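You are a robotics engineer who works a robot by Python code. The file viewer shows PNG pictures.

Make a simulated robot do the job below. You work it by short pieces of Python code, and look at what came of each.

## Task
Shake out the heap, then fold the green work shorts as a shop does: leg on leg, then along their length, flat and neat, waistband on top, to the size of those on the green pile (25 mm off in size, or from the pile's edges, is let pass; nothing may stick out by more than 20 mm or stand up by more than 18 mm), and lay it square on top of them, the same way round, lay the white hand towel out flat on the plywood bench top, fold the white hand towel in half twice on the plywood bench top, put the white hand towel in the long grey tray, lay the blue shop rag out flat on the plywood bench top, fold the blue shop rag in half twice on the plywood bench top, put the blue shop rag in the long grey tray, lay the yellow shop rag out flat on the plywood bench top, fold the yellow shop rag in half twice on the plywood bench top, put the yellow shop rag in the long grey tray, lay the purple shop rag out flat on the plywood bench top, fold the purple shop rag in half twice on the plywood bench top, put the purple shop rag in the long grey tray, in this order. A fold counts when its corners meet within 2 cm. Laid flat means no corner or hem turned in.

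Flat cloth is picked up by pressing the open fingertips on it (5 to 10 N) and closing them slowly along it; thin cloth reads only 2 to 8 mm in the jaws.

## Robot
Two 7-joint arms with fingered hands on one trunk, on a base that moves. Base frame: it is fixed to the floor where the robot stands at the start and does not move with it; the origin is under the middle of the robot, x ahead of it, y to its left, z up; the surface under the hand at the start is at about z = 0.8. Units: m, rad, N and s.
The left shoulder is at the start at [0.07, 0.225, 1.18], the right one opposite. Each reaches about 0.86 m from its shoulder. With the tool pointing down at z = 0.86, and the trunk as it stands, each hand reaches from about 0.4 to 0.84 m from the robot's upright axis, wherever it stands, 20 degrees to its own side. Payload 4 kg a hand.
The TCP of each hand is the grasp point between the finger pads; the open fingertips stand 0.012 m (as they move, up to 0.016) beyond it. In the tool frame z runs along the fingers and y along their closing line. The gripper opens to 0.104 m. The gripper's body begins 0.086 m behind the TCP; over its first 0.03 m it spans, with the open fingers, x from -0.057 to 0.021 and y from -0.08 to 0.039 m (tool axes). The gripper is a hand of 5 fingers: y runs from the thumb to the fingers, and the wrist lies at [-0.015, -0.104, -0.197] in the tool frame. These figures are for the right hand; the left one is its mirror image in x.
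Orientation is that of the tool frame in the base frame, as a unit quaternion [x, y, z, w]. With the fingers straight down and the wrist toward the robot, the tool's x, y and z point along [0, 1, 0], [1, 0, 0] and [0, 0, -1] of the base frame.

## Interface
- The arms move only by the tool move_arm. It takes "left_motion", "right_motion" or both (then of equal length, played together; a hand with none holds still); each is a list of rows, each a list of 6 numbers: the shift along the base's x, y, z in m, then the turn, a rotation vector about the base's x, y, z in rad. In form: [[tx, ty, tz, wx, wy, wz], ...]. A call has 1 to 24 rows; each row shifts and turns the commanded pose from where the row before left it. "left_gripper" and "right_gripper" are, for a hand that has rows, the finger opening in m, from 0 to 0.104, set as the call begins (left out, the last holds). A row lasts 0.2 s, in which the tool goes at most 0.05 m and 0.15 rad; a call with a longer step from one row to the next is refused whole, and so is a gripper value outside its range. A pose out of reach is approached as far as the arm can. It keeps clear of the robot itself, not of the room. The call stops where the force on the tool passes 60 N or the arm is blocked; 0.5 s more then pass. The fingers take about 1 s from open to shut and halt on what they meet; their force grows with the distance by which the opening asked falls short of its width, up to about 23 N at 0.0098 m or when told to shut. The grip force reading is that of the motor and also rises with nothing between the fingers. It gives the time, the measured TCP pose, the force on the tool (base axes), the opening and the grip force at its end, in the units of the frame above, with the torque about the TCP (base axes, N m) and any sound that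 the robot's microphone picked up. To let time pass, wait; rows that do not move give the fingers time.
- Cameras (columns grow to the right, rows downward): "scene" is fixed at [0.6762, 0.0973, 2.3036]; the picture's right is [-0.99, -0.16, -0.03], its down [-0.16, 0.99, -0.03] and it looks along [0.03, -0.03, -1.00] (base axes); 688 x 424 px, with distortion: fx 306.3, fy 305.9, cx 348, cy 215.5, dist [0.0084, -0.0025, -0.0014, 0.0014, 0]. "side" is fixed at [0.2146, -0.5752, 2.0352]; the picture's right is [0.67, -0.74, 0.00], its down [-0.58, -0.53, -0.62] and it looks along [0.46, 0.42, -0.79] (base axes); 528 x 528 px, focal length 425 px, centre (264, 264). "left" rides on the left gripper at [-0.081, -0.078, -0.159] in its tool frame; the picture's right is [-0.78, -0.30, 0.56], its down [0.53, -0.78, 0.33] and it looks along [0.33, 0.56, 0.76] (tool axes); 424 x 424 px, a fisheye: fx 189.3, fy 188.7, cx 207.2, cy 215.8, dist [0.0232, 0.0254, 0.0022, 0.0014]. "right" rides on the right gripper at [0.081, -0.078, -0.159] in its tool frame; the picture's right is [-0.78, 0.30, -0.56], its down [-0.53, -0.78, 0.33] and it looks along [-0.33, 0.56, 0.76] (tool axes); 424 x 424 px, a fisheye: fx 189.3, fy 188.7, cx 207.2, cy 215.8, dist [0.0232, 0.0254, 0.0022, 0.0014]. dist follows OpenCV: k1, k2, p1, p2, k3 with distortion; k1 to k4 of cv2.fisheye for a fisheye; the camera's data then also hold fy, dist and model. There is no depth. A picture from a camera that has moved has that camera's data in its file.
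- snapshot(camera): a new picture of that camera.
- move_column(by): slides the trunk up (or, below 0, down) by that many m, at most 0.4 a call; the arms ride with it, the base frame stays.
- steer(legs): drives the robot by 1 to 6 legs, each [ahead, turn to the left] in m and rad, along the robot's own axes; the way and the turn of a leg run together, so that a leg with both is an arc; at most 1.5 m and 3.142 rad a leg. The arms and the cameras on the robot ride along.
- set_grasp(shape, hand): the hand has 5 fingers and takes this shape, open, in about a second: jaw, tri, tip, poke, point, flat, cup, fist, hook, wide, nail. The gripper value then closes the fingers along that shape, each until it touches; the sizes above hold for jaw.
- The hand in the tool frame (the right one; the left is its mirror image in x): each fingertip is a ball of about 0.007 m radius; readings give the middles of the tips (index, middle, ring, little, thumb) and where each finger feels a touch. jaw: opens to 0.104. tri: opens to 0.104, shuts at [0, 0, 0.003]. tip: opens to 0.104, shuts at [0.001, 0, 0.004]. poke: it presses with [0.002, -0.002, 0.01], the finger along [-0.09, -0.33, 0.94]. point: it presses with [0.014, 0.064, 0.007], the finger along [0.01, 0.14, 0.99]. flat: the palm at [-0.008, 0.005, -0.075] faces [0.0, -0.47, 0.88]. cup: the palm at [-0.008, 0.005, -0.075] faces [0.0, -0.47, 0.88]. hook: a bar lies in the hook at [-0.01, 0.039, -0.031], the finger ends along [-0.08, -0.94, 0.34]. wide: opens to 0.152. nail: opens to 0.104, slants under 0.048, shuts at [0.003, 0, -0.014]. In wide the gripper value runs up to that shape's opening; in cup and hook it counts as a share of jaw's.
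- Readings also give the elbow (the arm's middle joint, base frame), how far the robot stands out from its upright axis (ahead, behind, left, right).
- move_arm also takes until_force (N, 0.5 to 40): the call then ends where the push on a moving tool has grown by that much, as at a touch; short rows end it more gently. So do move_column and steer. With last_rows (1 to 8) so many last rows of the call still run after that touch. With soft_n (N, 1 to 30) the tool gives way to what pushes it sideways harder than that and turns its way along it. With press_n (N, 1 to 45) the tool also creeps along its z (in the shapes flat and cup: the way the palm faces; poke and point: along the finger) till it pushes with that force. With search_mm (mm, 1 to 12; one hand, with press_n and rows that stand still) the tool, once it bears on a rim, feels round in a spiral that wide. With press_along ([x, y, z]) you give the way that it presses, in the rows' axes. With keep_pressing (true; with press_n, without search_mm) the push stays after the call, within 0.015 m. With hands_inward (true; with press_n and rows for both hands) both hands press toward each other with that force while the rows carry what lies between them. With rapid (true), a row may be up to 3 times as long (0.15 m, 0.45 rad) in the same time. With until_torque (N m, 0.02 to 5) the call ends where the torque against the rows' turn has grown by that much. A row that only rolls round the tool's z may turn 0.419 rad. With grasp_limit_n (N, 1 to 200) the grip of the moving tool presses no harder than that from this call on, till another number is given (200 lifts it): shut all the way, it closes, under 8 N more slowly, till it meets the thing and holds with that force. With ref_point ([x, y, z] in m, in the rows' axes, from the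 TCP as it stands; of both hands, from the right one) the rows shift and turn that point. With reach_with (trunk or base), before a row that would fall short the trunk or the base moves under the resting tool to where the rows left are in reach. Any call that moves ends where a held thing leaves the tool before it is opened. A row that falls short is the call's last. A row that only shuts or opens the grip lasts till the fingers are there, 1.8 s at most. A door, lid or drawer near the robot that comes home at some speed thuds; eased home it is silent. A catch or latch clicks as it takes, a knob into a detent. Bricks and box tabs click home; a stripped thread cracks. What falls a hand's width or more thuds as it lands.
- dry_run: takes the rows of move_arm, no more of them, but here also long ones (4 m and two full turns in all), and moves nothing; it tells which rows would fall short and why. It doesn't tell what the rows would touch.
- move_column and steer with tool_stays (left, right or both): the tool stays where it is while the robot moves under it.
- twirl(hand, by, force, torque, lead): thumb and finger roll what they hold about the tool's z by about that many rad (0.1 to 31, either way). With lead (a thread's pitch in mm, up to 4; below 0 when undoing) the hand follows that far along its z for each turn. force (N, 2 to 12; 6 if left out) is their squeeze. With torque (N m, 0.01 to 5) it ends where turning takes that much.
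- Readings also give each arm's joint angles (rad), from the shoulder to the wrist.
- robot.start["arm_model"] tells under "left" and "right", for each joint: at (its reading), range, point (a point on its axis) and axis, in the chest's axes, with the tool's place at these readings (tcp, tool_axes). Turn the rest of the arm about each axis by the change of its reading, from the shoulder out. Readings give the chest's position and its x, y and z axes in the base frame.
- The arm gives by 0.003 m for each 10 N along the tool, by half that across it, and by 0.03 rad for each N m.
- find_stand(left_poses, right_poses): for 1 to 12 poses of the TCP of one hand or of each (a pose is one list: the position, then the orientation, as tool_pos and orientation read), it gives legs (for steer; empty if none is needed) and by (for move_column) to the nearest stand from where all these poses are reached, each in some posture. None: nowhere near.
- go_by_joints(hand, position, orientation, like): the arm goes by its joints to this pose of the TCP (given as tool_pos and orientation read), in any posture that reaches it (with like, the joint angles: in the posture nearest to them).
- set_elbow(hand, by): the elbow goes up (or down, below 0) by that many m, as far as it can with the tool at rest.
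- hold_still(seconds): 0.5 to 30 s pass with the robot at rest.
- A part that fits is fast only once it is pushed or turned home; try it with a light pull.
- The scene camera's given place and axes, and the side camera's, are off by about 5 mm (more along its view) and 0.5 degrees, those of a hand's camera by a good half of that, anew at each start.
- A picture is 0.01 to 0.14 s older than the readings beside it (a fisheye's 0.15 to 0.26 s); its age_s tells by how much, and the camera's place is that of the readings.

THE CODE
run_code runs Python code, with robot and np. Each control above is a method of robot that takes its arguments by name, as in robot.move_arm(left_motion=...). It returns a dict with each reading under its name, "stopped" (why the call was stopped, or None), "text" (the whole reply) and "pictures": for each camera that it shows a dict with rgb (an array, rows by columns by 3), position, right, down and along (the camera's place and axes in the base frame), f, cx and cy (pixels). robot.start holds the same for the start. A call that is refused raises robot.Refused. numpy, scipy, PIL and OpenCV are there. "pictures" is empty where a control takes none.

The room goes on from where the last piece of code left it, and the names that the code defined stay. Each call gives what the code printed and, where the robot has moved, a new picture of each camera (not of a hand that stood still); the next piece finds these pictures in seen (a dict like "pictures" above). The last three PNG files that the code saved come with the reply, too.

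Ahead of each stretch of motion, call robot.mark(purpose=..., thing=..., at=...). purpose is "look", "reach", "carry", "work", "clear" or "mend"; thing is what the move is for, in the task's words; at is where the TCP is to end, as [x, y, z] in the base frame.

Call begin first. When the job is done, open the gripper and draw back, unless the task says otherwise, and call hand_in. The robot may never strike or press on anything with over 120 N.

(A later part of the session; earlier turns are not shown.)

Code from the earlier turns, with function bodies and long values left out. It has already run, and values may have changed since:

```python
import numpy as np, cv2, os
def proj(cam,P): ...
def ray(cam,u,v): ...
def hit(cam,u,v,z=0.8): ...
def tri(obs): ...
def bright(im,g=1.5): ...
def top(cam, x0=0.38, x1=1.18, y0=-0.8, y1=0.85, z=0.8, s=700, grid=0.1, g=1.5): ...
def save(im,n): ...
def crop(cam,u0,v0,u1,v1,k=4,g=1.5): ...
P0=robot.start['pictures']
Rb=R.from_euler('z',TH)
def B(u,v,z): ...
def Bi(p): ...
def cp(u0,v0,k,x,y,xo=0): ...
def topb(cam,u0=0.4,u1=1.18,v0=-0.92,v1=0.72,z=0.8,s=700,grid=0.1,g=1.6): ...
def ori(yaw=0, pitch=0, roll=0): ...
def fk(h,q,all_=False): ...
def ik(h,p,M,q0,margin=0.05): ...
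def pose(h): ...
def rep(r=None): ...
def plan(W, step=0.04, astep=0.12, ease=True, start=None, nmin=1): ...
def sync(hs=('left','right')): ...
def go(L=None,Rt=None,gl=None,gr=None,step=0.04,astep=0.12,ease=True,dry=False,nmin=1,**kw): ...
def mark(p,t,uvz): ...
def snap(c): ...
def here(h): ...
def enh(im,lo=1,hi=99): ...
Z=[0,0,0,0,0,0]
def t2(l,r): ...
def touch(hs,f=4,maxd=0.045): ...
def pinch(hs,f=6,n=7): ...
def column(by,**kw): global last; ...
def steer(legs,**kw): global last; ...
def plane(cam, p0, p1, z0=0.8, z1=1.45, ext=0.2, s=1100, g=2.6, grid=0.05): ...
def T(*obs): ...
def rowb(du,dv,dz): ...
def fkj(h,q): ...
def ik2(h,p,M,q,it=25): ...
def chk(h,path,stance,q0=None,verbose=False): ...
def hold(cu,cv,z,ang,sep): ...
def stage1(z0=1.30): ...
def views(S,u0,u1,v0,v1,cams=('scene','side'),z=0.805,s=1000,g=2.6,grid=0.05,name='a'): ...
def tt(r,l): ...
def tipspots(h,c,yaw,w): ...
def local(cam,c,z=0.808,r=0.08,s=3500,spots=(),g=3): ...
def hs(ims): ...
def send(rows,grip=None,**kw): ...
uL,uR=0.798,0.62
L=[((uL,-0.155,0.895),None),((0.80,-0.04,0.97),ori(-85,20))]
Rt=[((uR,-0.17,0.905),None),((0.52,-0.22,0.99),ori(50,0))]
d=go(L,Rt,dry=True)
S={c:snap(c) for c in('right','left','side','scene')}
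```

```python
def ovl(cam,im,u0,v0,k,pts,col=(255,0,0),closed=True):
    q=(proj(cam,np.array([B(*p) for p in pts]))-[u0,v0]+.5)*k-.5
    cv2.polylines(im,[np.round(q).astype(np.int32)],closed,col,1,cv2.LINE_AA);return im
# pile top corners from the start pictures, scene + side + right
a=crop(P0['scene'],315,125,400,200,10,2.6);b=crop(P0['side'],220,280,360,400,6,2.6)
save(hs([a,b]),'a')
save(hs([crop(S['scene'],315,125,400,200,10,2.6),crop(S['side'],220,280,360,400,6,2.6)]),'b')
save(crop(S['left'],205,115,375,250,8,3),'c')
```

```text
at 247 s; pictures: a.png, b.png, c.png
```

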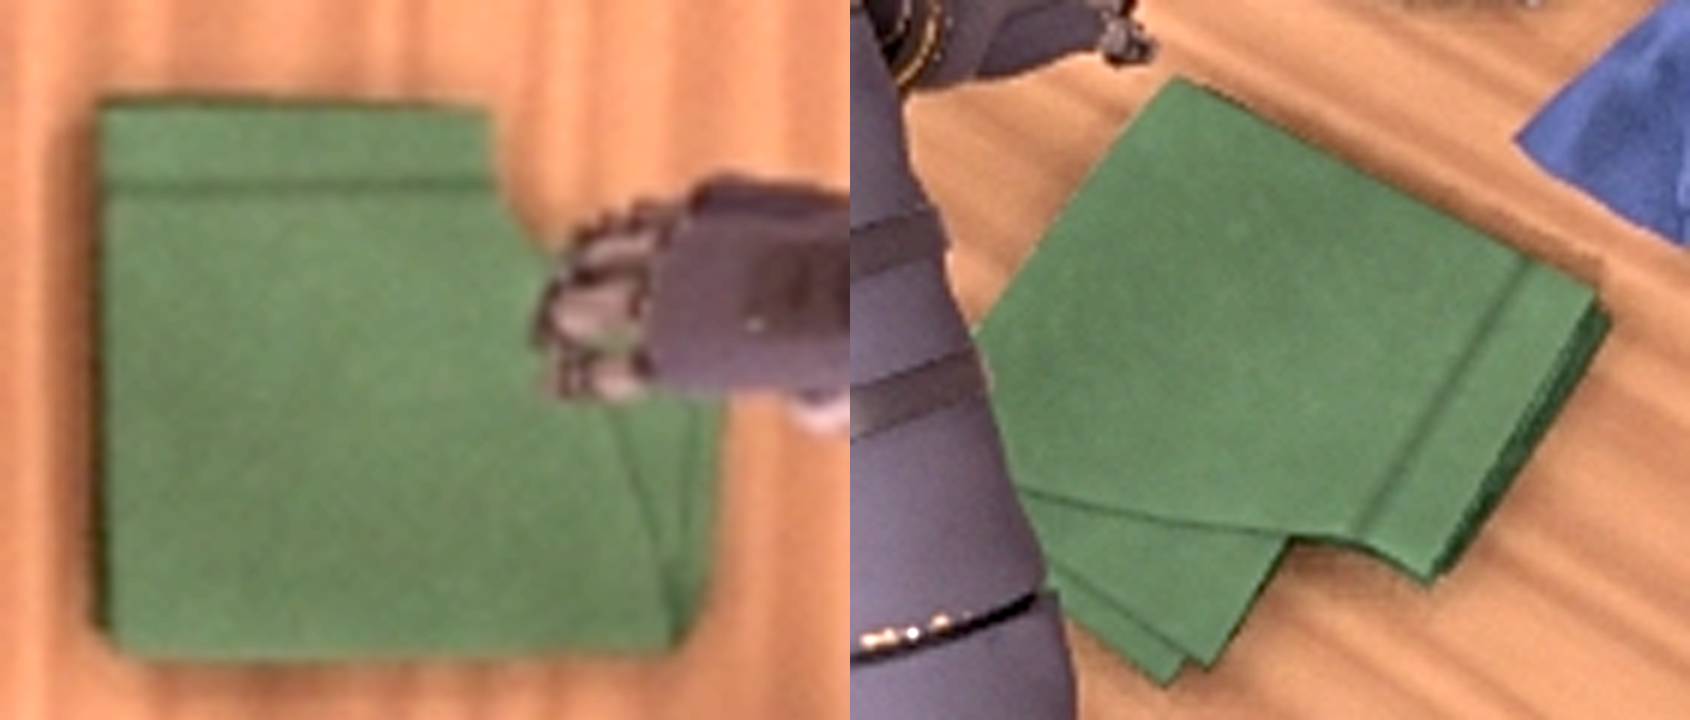

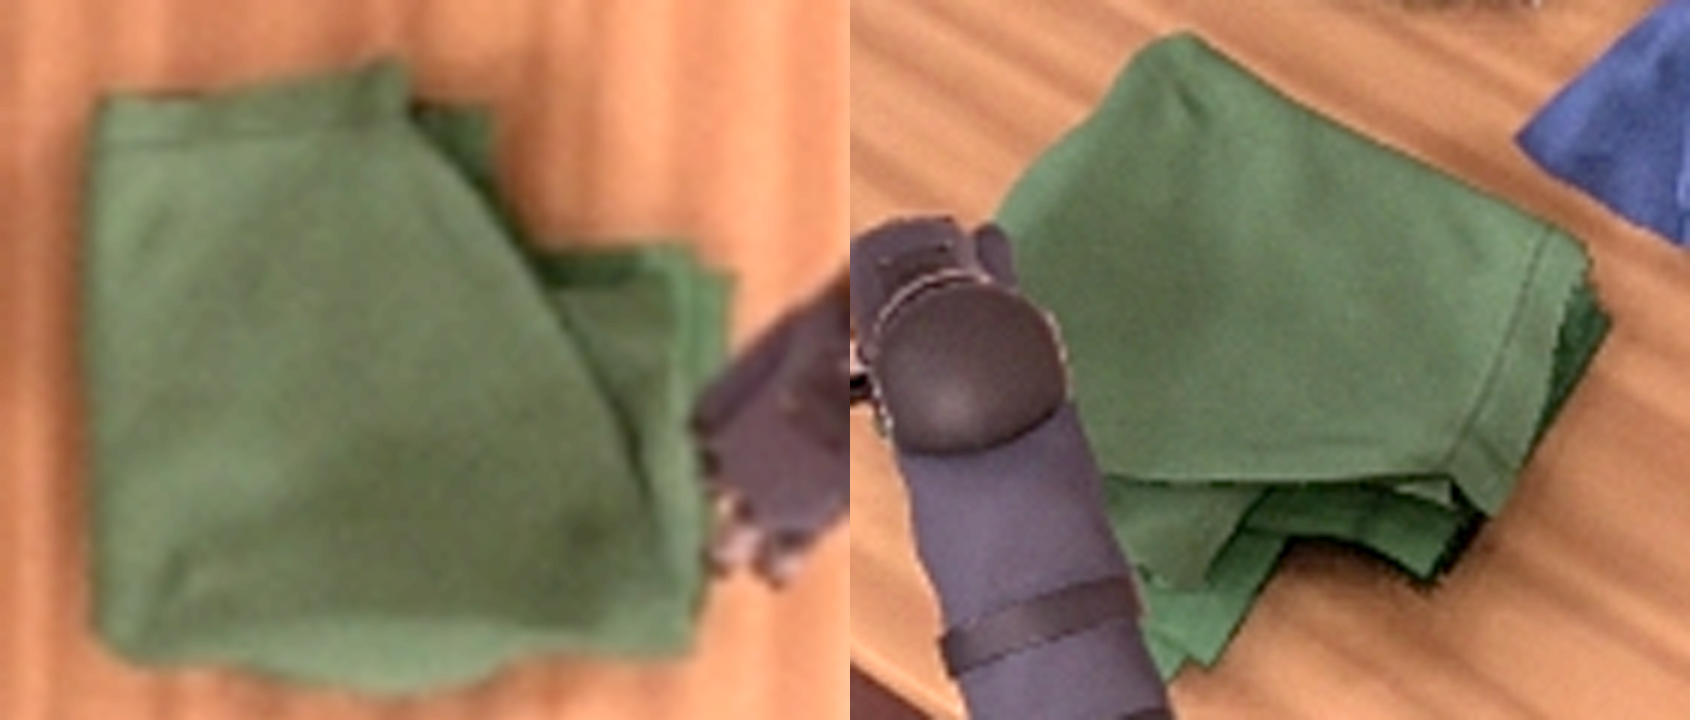

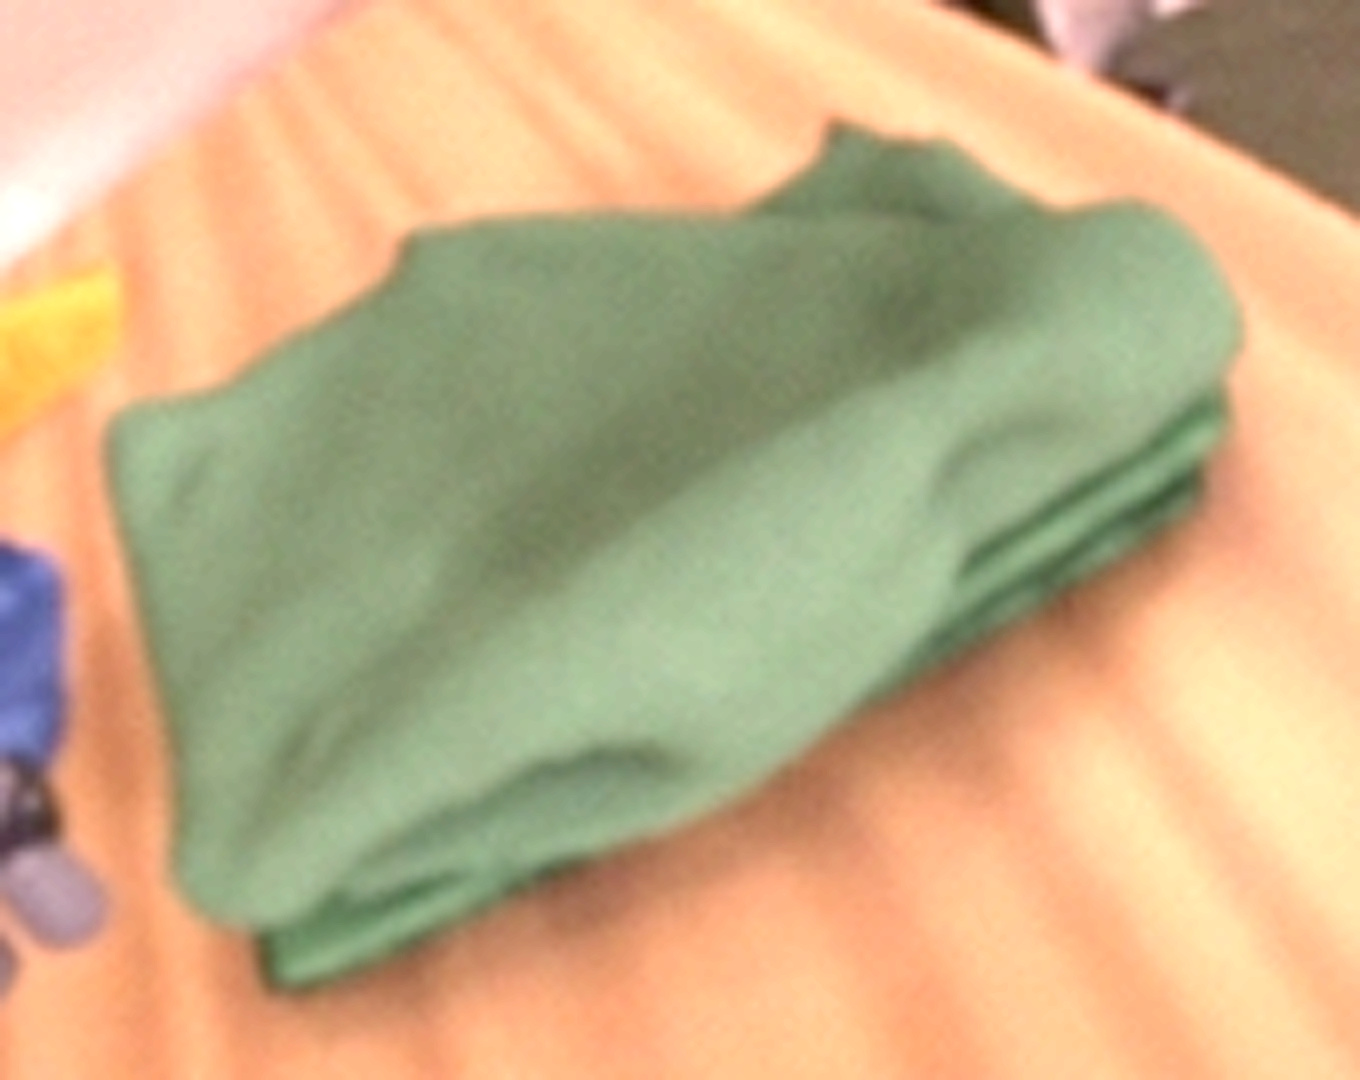

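```python
def hitu(cam,uv,axis,val):
    o=Bi(cam['position']);d=Bi(ray(cam,*uv));t=(val-o[axis])/d[axis];return (o+t*d).round(3)
cl=S['left'];print(Bi(cl['position']))
f=lambda x,y:cp(205,115,8,x,y)
print('roll near top',[hitu(cl,f(1140,205),0,u) for u in (0.56,0.575)])
print('roll near left',[hitu(cl,f(1240,320),0,u) for u in (0.555,0.565)])
print('pile near-left top',hitu(cl,f(1222,400),1,-0.17),'bottom',hitu(cl,f(1195,510),1,-0.17))
print('pile far-left',hitu(cl,f(265,945),1,-0.17),hitu(cl,f(280,990),1,-0.17))
print('far roll',hitu(cl,f(180,880),0,0.835))
print('far waist corner',hitu(cl,f(108,425),1,-0.432),T((cl,*f(108,425)),(S['side'],*cp(220,280,6,1578,238,850)),(S['scene'],*cp(315,125,10,103,98))))
print('near waist corner',T((cl,*f(410,237)),(S['side'],*cp(220,280,6,1462,480,850)),(S['scene'],*cp(315,125,10,400,85))))
print('hem corner',T((cl,*f(835,122)),(S['scene'],*cp(315,125,10,655,285))))
print('bulge',T((cl,*f(770,780)),(S['scene'],*cp(315,125,10,400,697))))
for n,a,b in [('far-left',(112,655),(1175,75)),('far-right',(105,108),(1595,290)),('wb near',(488,112),(1430,578))]:
    print('pile',n,T((P0['scene'],*cp(315,125,10,*a)),(P0['side'],*cp(220,280,6,*b,850))))
```

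```text
[0.70909787 0.08053809 1.091     ]
roll near top [array([ 0.56 , -0.199,  0.877]), array([ 0.575, -0.171,  0.898])]
roll near left [array([ 0.555, -0.176,  0.853]), array([ 0.565, -0.16 ,  0.869])]
pile near-left top [ 0.567 -0.17   0.842] bottom [ 0.58  -0.17   0.816]
pile far-left [ 0.826 -0.17   0.845] [ 0.832 -0.17   0.829]
far roll [ 0.835 -0.182  0.867]
far waist corner [ 0.839 -0.432  0.864] (array([ 0.8354, -0.4231,  0.8731]), array([0.0047, 0.0063, 0.0083]))
near waist corner (array([ 0.6974, -0.4362,  0.8565]), array([0.0094, 0.0074, 0.0073]))
hem corner (array([ 0.5722, -0.3478,  0.8518]), array([0.0012, 0.0012]))
bulge (array([ 0.6968, -0.153 ,  0.8294]), array([0.0057, 0.0057]))
pile far-left (array([ 0.8295, -0.1716,  0.8373]), array([0.0003, 0.0003]))
pile far-right (array([ 0.8346, -0.4351,  0.8424]), array([0.0005, 0.0005]))
pile wb near (array([ 0.6507, -0.4386,  0.8258]), array([0.0006, 0.0006]))
at 247 s; pictures: none, as the robot has not moved
```

```python
mark('mend','green work shorts',(0.803,-0.187,0.858))
uL,uR=0.803,0.612
L=[((uL,-0.17,0.93),ori(-90,5)),((uL,-0.186,0.895),ori(-90,0))];Rt=[((0.60,-0.195,0.94),ori(85)),((uR,-0.19,0.895),ori(90))]
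L2=[((uL,-0.186,0.857),None),((uL,-0.25,0.99),None),((uL,-0.40,1.11),ori(-88,15)),((uL,-0.53,1.10),ori(-85,25)),((uL,-0.525,1.06),ori(-85,28)),((uL,-0.47,1.0),ori(-86,32)),((uL,-0.33,0.98),ori(-88,35)),((uL,-0.195,0.875),ori(-90,35))]
R2=[((uR,-0.19,0.857),None),((uR,-0.25,0.99),None),((uR,-0.40,1.11),ori(85,-5)),((uR,-0.53,1.10),ori(80,-10)),((uR,-0.525,1.06),ori(80,-12)),((uR,-0.47,1.0),ori(82,-16)),((uR,-0.33,0.98),ori(88,-20)),((uR,-0.195,0.875),ori(90,-25))]
d=go(L+L2,Rt+R2,dry=True)
```

```text
dry 33 every row is in reach
left fingertips at the last pose, as now bent (base frame): [[0.818, -0.093, 0.883], [0.835, -0.091, 0.884], [0.842, -0.032, 0.917], [0.852, -0.026, 0.921], [0.821, -0.057, 0.86]]
right fingertips at the last pose, as now bent (base frame): [[0.623, -0.085, 0.865], [0.641, -0.082, 0.865], [0.657, -0.081, 0.93], [0.668, -0.078, 0.937], [0.638, -0.122, 0.884]]
at 247 s; pictures: scene, side
```

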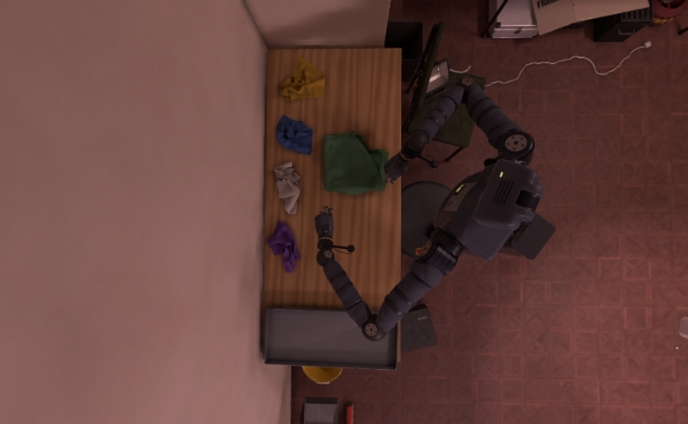

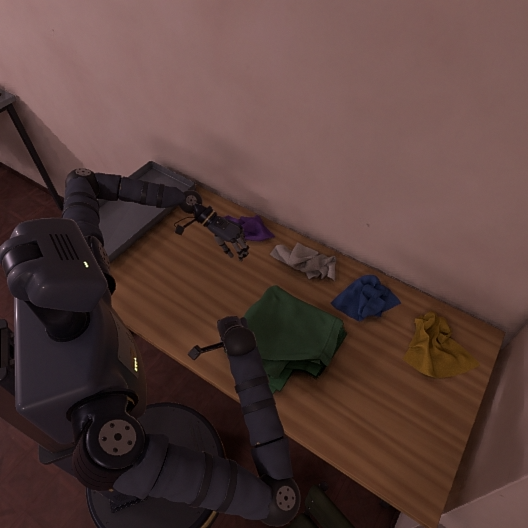

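```python
go(L,Rt,gl=0.058,gr=0.058)
S={c:snap(c) for c in('right','left')}
save(np.hstack([crop(S['left'],150,120,400,370,3,3),crop(S['right'],90,150,340,400,3,3)]),'a')
touch(['left','right'],f=3,maxd=0.045);rep()
```

```text
t 252.0 stopped stopped in row 9 (right hand): the force on the tool changed by as much as was asked; the commanded pose now lies on the row's line, as far along as the tool got base [0.225, -0.003, -0.467] chest z 1.2484
  left uvz [ 0.8026 -0.1868  0.8526] yaw -90 z [-0.  0. -1.] F [0.1, 0.1, 2.0] w 0.0584 g 0.1 q [ 0.7   0.79 -0.87  1.5   1.33 -0.96 -0.55] el [0.67 0.19 1.07]
  right uvz [ 0.6121 -0.1879  0.8545] yaw 90 z [ 0. -0. -1.] F [0.3, -0.3, 3.4] w 0.0603 g 0.0 q [ 0.97  0.13 -1.35  1.36  1.53 -1.25 -1.13] el [ 0.35 -0.44  1.07]
at 252 s; pictures: scene, right, left, side, a.png
```

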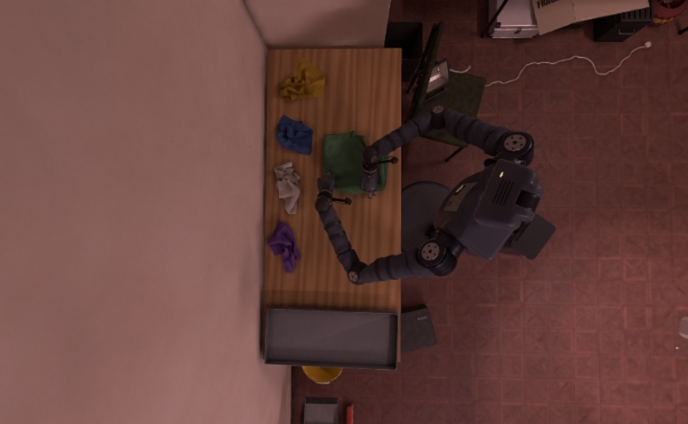

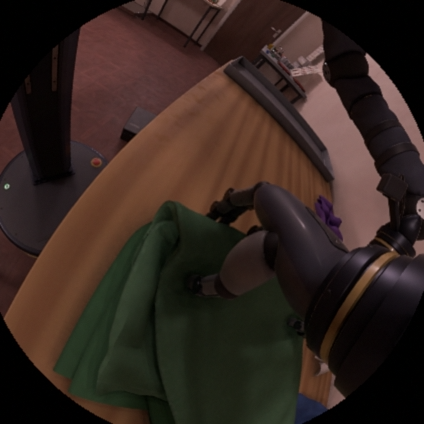

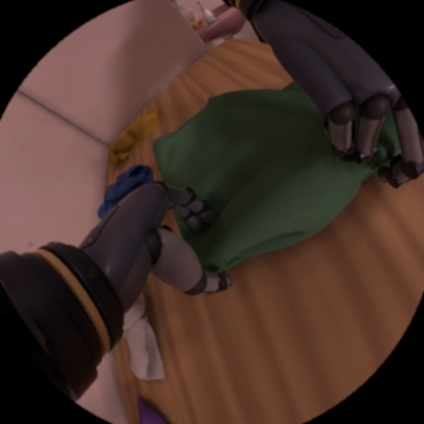

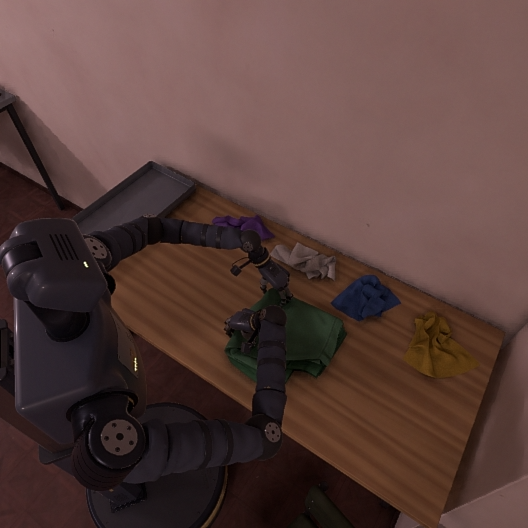

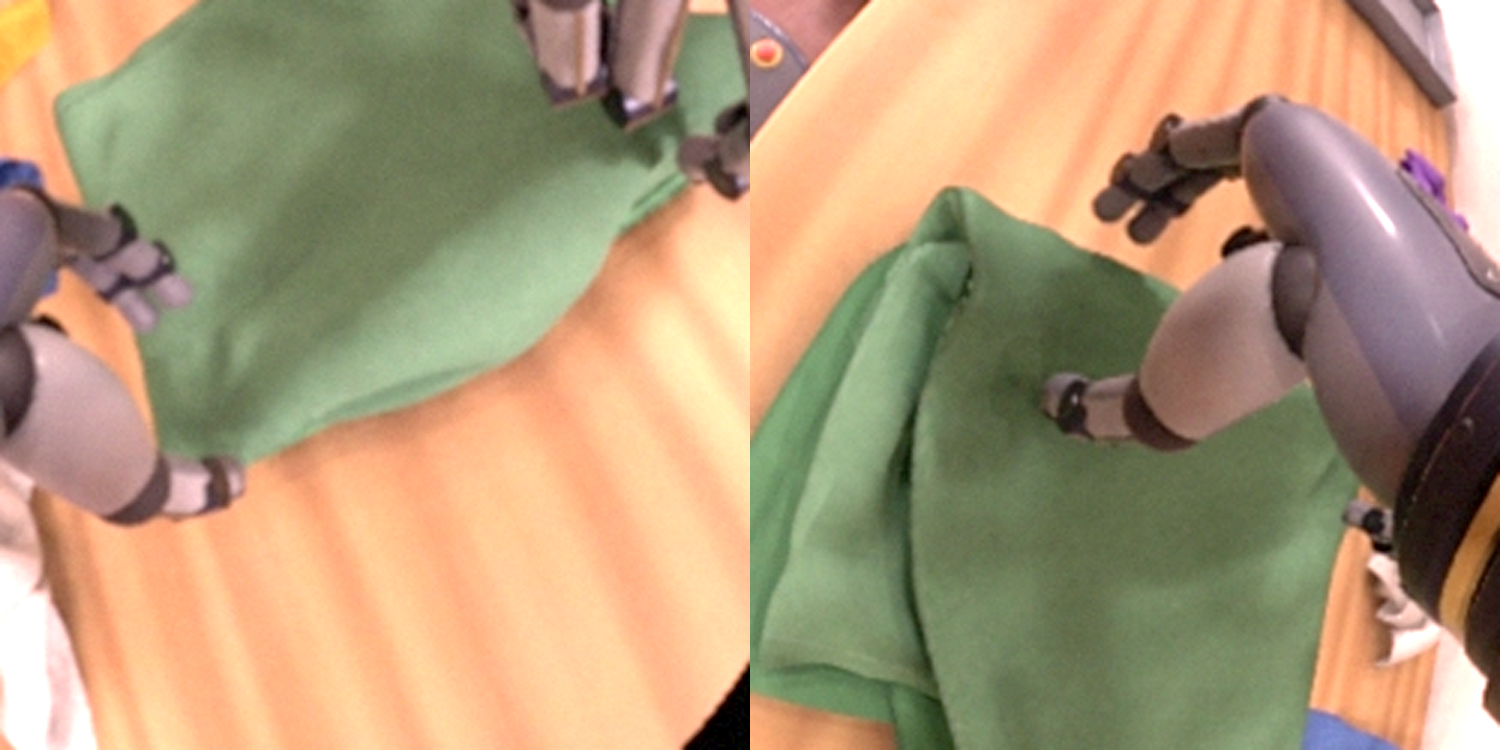

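```python
pinch(['left','right'],f=4,n=8)
go(L2[1:2],R2[1:2],step=0.025);rep()
S={c:snap(c) for c in('right','left')}
save(np.hstack([crop(S['left'],170,150,420,400,3,3),crop(S['right'],60,140,310,390,3,3)]),'a')
```

```text
pinch z {'left': np.float64(0.8523), 'right': np.float64(0.8547)} {'left': (0.0136, 23.6, [-0.04, -2.46, 4.73]), 'right': (0.0127, 23.1, [0.09, 0.14, 4.16])}
t 258.2 stopped None base [0.225, -0.003, -0.467] chest z 1.2473
  left uvz [ 0.8051 -0.2473  0.9861] yaw -90 z [-0.  0. -1.] F [-1.2, -0.2, -1.6] w 0.0116 g 23.4 q [ 0.98  0.69 -0.85  1.54  1.31 -1.23 -0.34] el [0.7  0.14 1.11]
  right uvz [ 0.6147 -0.2506  0.9881] yaw 90 z [ 0. -0. -1.] F [0.0, 0.5, -1.0] w 0.0077 g 23.2 q [ 1.17  0.24 -1.2   1.49  1.71 -1.46 -1.03] el [ 0.35 -0.49  1.13]
at 258 s; pictures: scene, right, left, side, a.png
```

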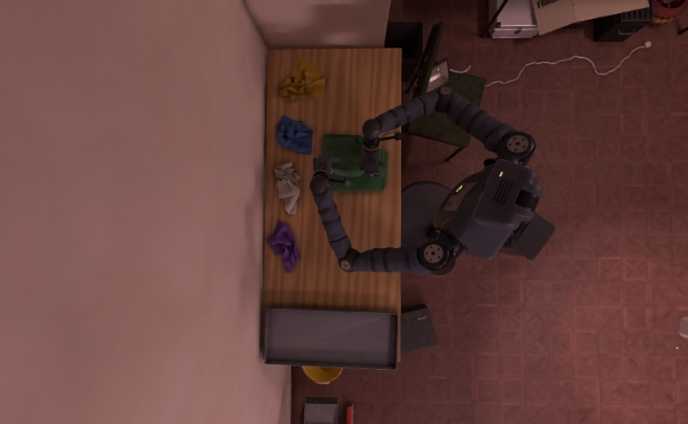

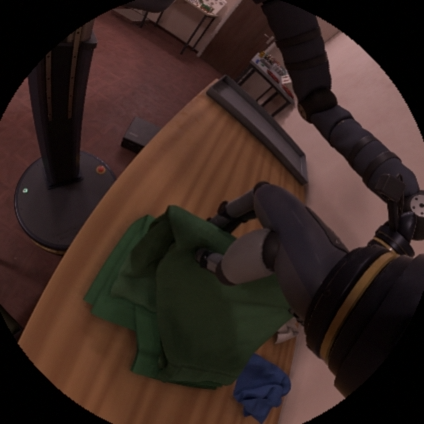

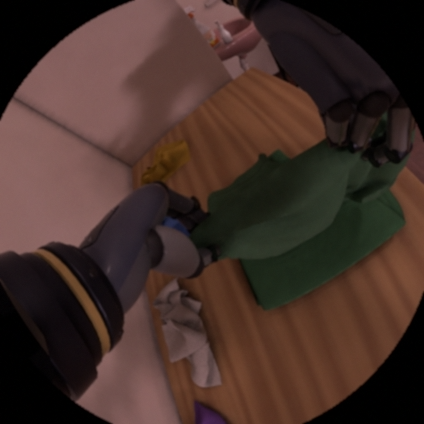

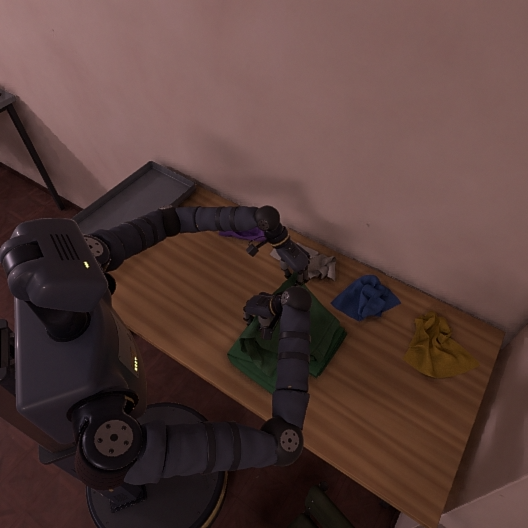

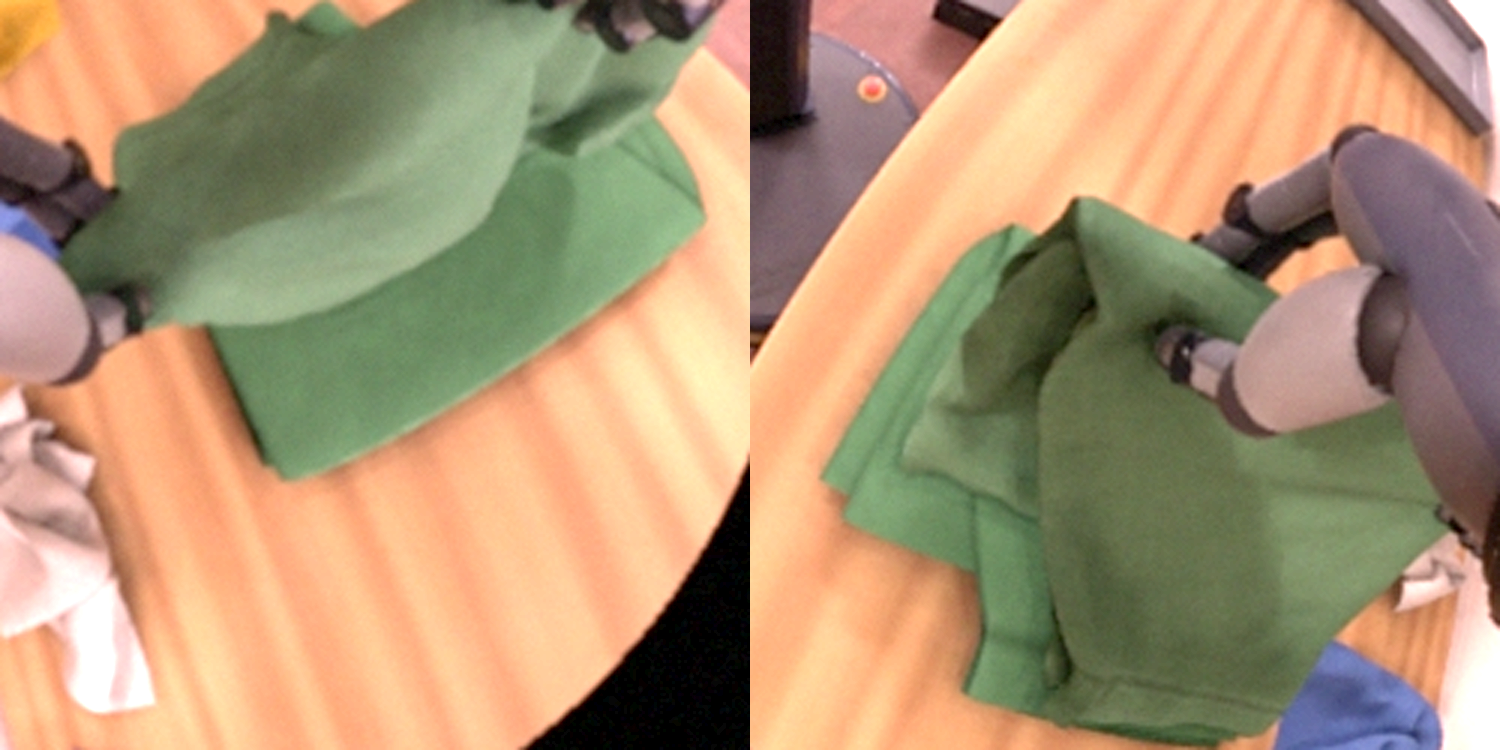

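```python
import inspect
print(L2); print(R2)
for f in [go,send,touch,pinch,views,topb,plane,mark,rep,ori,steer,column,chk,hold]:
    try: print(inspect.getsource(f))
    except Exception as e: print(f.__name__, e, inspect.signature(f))
rep()
S={c:snap(c) for c in ['scene','side','left','right']}
save(hs([crop(S['scene'],300,100,440,240,5),crop(S['side'],250,180,450,380,3.5)]),'a.png')
```

```text
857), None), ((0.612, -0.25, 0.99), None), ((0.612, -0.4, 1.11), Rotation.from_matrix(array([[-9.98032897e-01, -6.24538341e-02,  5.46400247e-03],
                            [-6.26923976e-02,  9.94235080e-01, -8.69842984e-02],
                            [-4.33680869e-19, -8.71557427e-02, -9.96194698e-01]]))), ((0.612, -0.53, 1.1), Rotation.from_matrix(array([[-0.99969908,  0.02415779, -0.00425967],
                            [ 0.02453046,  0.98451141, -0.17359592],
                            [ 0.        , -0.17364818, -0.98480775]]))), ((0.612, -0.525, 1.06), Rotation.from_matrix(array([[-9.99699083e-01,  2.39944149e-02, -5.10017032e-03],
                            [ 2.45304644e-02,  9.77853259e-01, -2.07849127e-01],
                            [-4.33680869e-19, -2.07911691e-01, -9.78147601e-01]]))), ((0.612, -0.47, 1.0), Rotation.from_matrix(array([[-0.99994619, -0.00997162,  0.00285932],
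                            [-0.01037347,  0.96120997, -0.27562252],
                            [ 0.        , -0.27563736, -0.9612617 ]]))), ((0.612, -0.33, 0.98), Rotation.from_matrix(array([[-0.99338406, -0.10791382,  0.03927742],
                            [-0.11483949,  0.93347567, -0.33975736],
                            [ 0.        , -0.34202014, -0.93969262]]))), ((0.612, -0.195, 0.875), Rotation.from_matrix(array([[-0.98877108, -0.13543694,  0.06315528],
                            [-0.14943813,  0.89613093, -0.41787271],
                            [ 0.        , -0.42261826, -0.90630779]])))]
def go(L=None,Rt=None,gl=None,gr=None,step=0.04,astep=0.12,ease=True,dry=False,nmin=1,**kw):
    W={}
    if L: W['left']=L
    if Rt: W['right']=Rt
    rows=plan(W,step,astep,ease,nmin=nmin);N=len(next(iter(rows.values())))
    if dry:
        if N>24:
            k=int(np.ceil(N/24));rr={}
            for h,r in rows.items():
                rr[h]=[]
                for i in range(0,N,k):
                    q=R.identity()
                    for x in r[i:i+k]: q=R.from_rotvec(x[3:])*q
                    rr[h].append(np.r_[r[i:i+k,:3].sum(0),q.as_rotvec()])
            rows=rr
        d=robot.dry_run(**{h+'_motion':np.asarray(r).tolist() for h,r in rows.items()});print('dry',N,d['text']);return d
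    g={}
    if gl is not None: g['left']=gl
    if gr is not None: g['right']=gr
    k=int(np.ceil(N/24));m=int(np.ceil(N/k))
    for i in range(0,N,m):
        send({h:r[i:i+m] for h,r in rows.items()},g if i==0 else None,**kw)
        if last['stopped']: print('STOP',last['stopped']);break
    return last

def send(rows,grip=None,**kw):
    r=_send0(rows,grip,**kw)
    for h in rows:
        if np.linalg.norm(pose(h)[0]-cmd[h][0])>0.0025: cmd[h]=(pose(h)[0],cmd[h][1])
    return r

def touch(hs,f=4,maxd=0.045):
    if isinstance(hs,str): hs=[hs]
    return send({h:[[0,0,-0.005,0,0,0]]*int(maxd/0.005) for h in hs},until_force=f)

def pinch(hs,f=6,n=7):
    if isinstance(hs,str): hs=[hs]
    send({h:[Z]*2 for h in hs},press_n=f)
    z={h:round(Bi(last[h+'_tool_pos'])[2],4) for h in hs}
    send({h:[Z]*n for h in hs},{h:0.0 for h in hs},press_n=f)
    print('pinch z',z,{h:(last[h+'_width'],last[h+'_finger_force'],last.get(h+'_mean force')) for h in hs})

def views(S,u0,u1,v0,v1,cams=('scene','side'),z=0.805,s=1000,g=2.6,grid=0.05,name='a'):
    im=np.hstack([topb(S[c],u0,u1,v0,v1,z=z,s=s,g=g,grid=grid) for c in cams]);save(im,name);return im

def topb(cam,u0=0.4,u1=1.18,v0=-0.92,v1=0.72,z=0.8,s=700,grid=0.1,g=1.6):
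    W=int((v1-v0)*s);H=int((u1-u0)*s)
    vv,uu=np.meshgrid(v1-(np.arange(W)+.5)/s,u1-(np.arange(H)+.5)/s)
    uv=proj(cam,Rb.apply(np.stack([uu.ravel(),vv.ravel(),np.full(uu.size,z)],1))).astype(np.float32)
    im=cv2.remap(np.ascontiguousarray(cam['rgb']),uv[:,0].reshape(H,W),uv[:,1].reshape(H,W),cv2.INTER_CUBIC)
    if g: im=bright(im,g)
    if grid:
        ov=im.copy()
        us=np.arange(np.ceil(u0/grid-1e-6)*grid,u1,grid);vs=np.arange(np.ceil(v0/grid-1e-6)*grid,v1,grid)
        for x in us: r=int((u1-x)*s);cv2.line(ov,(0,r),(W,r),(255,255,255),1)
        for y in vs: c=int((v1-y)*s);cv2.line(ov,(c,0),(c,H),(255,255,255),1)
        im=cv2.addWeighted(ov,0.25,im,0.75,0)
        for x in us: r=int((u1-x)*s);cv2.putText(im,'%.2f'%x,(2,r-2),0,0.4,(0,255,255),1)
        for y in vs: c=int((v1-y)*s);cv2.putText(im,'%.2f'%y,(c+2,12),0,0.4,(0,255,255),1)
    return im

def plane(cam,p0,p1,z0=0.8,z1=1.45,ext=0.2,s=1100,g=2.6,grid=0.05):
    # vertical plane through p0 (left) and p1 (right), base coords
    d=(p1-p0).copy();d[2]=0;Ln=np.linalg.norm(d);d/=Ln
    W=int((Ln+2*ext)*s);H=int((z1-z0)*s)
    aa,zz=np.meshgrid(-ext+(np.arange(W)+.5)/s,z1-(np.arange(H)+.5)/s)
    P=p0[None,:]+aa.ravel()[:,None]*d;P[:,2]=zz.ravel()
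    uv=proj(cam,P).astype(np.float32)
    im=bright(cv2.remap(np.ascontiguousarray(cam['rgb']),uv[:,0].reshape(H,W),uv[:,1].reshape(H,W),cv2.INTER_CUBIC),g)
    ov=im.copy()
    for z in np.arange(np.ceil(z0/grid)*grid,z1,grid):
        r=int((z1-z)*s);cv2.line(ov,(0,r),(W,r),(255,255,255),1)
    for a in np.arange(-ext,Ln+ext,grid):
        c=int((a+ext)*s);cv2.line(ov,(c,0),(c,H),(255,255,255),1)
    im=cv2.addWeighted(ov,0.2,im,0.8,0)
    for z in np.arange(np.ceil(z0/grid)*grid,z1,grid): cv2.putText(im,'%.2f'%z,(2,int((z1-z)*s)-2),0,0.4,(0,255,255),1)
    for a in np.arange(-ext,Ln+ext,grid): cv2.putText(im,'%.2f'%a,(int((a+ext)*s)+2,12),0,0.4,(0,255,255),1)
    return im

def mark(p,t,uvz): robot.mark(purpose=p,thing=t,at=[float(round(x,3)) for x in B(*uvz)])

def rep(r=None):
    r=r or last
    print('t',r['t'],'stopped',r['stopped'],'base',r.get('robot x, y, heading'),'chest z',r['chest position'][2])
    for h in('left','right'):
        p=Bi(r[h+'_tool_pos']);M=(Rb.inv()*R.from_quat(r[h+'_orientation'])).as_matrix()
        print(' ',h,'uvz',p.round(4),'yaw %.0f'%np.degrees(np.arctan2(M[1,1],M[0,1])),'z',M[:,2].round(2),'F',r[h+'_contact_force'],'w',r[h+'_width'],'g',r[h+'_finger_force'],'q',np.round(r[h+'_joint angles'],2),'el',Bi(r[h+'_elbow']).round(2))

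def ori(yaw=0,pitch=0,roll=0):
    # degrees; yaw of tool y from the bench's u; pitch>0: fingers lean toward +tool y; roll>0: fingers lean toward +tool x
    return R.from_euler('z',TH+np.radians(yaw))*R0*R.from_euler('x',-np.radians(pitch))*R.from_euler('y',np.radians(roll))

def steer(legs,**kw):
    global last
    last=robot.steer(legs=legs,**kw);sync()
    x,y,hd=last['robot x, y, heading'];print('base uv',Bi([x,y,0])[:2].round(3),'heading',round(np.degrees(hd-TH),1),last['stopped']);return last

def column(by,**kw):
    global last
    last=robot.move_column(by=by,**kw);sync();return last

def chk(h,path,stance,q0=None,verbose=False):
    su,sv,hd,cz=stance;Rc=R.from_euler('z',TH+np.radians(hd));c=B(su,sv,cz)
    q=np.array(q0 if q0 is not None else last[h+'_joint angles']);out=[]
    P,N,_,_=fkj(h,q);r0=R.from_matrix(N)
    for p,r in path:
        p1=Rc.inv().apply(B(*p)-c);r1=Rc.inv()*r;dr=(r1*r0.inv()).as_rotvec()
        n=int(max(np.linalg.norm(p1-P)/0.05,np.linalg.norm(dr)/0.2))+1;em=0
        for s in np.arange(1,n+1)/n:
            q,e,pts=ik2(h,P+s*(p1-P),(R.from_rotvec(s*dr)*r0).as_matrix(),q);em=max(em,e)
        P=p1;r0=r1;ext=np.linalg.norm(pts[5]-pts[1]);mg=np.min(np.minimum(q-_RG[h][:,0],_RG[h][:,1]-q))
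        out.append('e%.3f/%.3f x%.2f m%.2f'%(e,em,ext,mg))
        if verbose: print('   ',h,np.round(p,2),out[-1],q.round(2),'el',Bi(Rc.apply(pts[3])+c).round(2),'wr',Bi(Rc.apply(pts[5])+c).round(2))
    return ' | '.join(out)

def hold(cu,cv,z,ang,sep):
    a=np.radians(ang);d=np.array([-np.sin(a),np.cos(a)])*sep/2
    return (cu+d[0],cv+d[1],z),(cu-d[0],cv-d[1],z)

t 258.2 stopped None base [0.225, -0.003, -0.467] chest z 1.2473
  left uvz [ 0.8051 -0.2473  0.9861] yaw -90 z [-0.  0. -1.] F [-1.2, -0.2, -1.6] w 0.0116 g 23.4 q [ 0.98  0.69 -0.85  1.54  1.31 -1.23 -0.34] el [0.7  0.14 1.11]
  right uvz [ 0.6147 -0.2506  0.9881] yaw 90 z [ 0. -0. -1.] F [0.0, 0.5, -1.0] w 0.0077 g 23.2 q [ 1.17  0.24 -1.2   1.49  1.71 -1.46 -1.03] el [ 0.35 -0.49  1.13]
at 261 s; pictures: a.png.png
```

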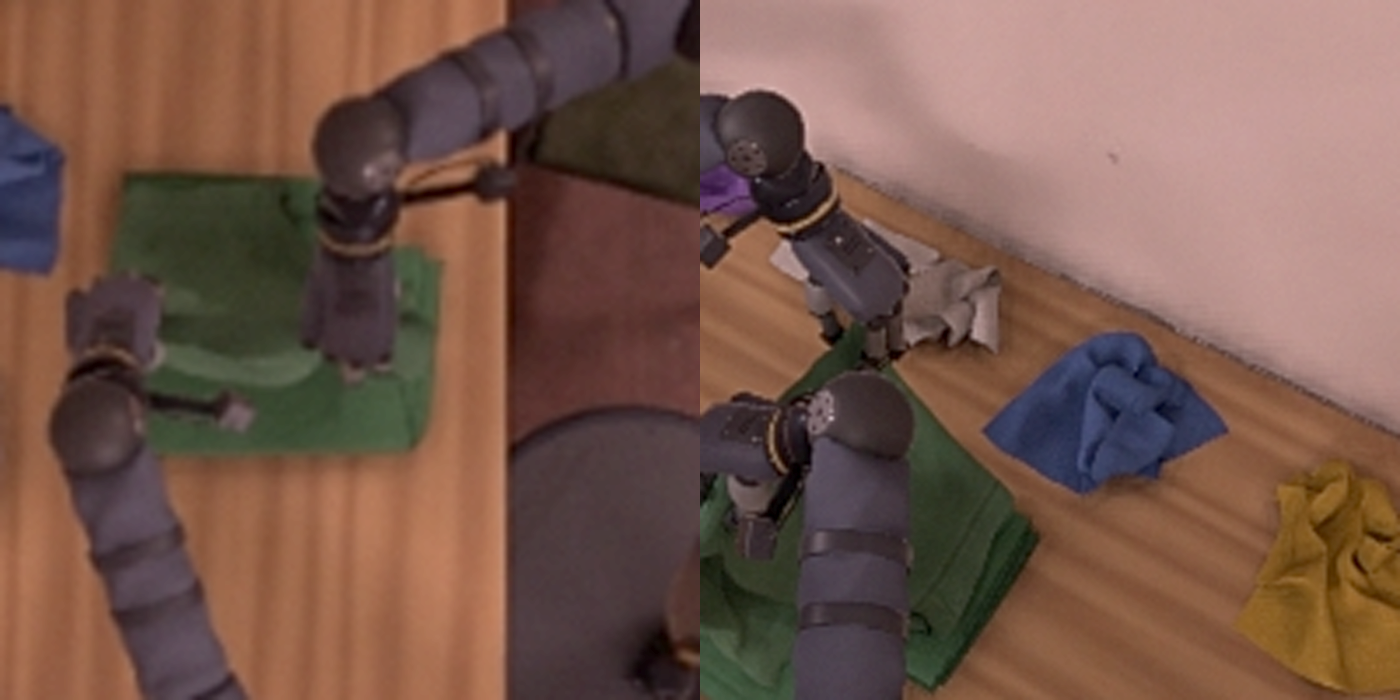

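```python
def showp(W):
    for p,r in W:
        if r is None: print(p,None)
        else:
            M=(Rb.inv()*r).as_matrix();print(p,'yaw %.0f'%np.degrees(np.arctan2(M[1,1],M[0,1])),M[:,2].round(2))
showp(L2);showp(R2)
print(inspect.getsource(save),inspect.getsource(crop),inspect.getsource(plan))
save(hs([crop(S['left'],0,0,424,424,1.8),crop(S['right'],0,0,424,424,1.8)]),'a')
```

```text
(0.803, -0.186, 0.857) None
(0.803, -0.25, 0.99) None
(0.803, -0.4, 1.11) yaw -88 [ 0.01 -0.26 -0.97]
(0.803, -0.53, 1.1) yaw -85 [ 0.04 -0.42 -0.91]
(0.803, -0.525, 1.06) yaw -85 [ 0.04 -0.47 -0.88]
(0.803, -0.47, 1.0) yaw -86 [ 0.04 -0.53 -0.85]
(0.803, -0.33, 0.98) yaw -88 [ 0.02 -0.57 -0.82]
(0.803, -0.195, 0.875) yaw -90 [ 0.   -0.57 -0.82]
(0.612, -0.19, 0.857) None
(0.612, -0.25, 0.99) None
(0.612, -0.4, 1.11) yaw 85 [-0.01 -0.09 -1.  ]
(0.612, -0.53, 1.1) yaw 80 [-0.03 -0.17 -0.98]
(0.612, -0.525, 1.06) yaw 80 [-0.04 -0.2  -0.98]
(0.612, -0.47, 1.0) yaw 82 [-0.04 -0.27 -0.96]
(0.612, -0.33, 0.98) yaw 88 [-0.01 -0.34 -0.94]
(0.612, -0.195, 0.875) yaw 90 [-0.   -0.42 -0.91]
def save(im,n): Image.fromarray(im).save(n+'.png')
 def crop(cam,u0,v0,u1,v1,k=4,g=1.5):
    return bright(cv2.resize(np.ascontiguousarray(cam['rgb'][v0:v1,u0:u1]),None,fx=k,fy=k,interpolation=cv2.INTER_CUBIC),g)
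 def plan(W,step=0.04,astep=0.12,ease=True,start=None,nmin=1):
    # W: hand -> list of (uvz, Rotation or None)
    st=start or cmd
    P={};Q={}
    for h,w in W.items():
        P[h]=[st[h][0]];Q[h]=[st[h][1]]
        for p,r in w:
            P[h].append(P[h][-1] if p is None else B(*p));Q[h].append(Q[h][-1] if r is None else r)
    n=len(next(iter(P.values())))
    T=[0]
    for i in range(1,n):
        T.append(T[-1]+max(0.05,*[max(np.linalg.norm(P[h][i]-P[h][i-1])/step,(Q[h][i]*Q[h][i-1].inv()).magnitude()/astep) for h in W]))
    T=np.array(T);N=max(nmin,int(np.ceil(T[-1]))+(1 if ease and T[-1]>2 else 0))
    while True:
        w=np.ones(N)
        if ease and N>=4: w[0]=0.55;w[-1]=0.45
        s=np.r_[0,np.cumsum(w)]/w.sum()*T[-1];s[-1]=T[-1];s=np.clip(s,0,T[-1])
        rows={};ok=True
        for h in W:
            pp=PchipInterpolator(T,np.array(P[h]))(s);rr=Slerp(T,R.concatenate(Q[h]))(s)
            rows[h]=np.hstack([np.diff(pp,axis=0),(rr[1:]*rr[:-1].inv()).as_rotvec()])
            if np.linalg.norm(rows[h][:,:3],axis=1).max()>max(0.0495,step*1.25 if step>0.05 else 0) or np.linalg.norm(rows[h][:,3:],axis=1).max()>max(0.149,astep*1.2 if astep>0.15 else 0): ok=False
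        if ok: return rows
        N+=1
at 261 s; pictures: a.png
```

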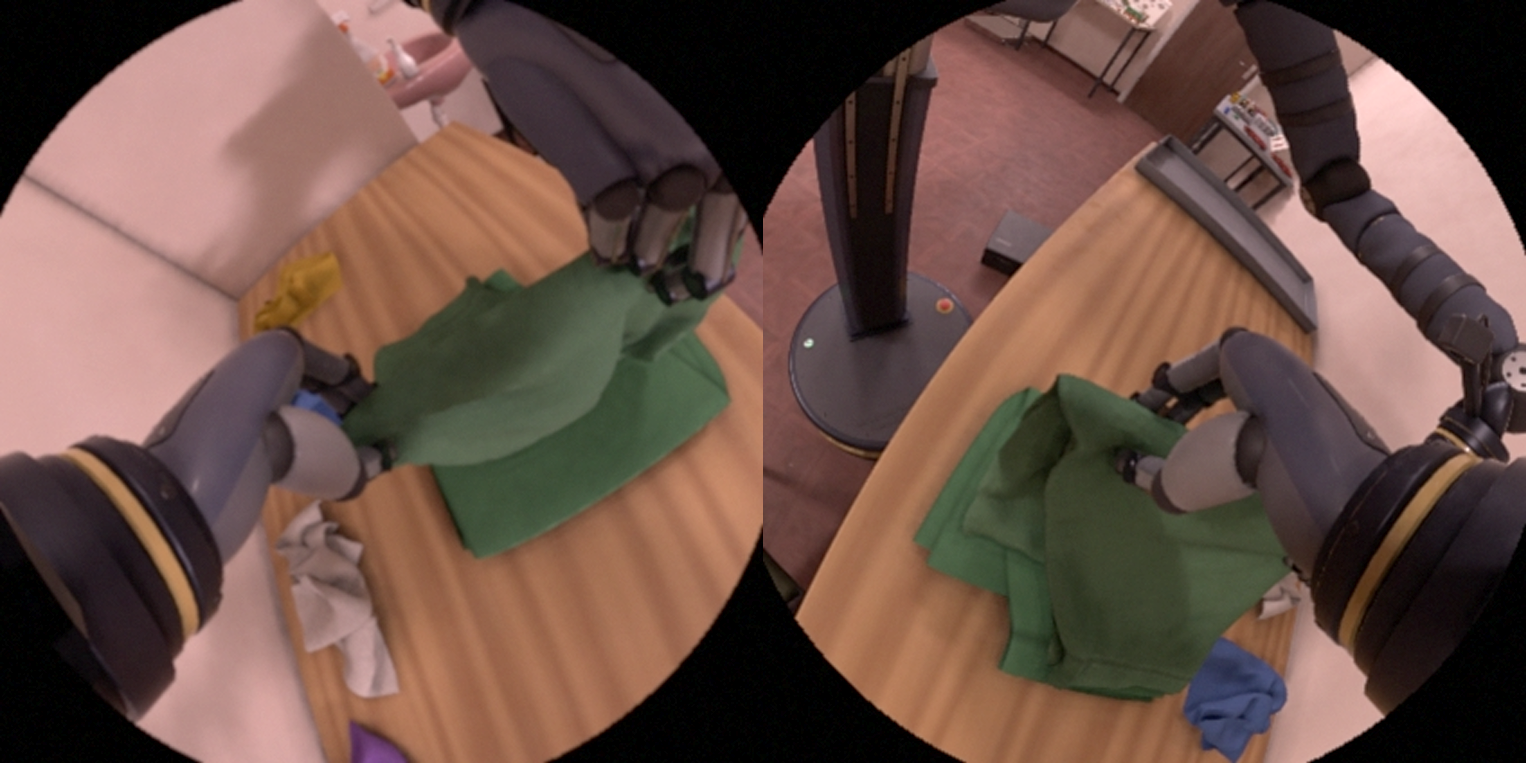

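```python
mark('mend','green work shorts',(0.803,-0.525,1.06))
go(L2[2:5],R2[2:5],step=0.035);rep()
S={c:snap(c) for c in ['scene','side','left','right']}
save(hs([crop(S['scene'],300,70,440,210,5),crop(S['side'],250,200,470,420,3.18)[:700]]),'a')
save(hs([crop(S['left'],0,0,424,424,1.8),crop(S['right'],0,0,424,424,1.8)]),'b')
```

```text
t 264.0 stopped None base [0.225, -0.003, -0.467] chest z 1.2474
  left uvz [ 0.8018 -0.525   1.0586] yaw -85 z [ 0.04 -0.46 -0.89] F [-1.2, -0.5, -1.6] w 0.0118 g 23.0 q [ 1.17  0.07 -0.79  0.86  1.21 -0.74 -0.49] el [ 0.66 -0.07  1.13]
  right uvz [ 0.6118 -0.5257  1.0614] yaw 80 z [-0.03 -0.21 -0.98] F [1.7, 0.6, -1.4] w 0.006 g 23.3 q [ 1.42  0.46 -1.14  1.06  1.71 -1.75 -1.4 ] el [ 0.31 -0.54  1.21]
at 264 s; pictures: scene, right, left, side, a.png, b.png
```

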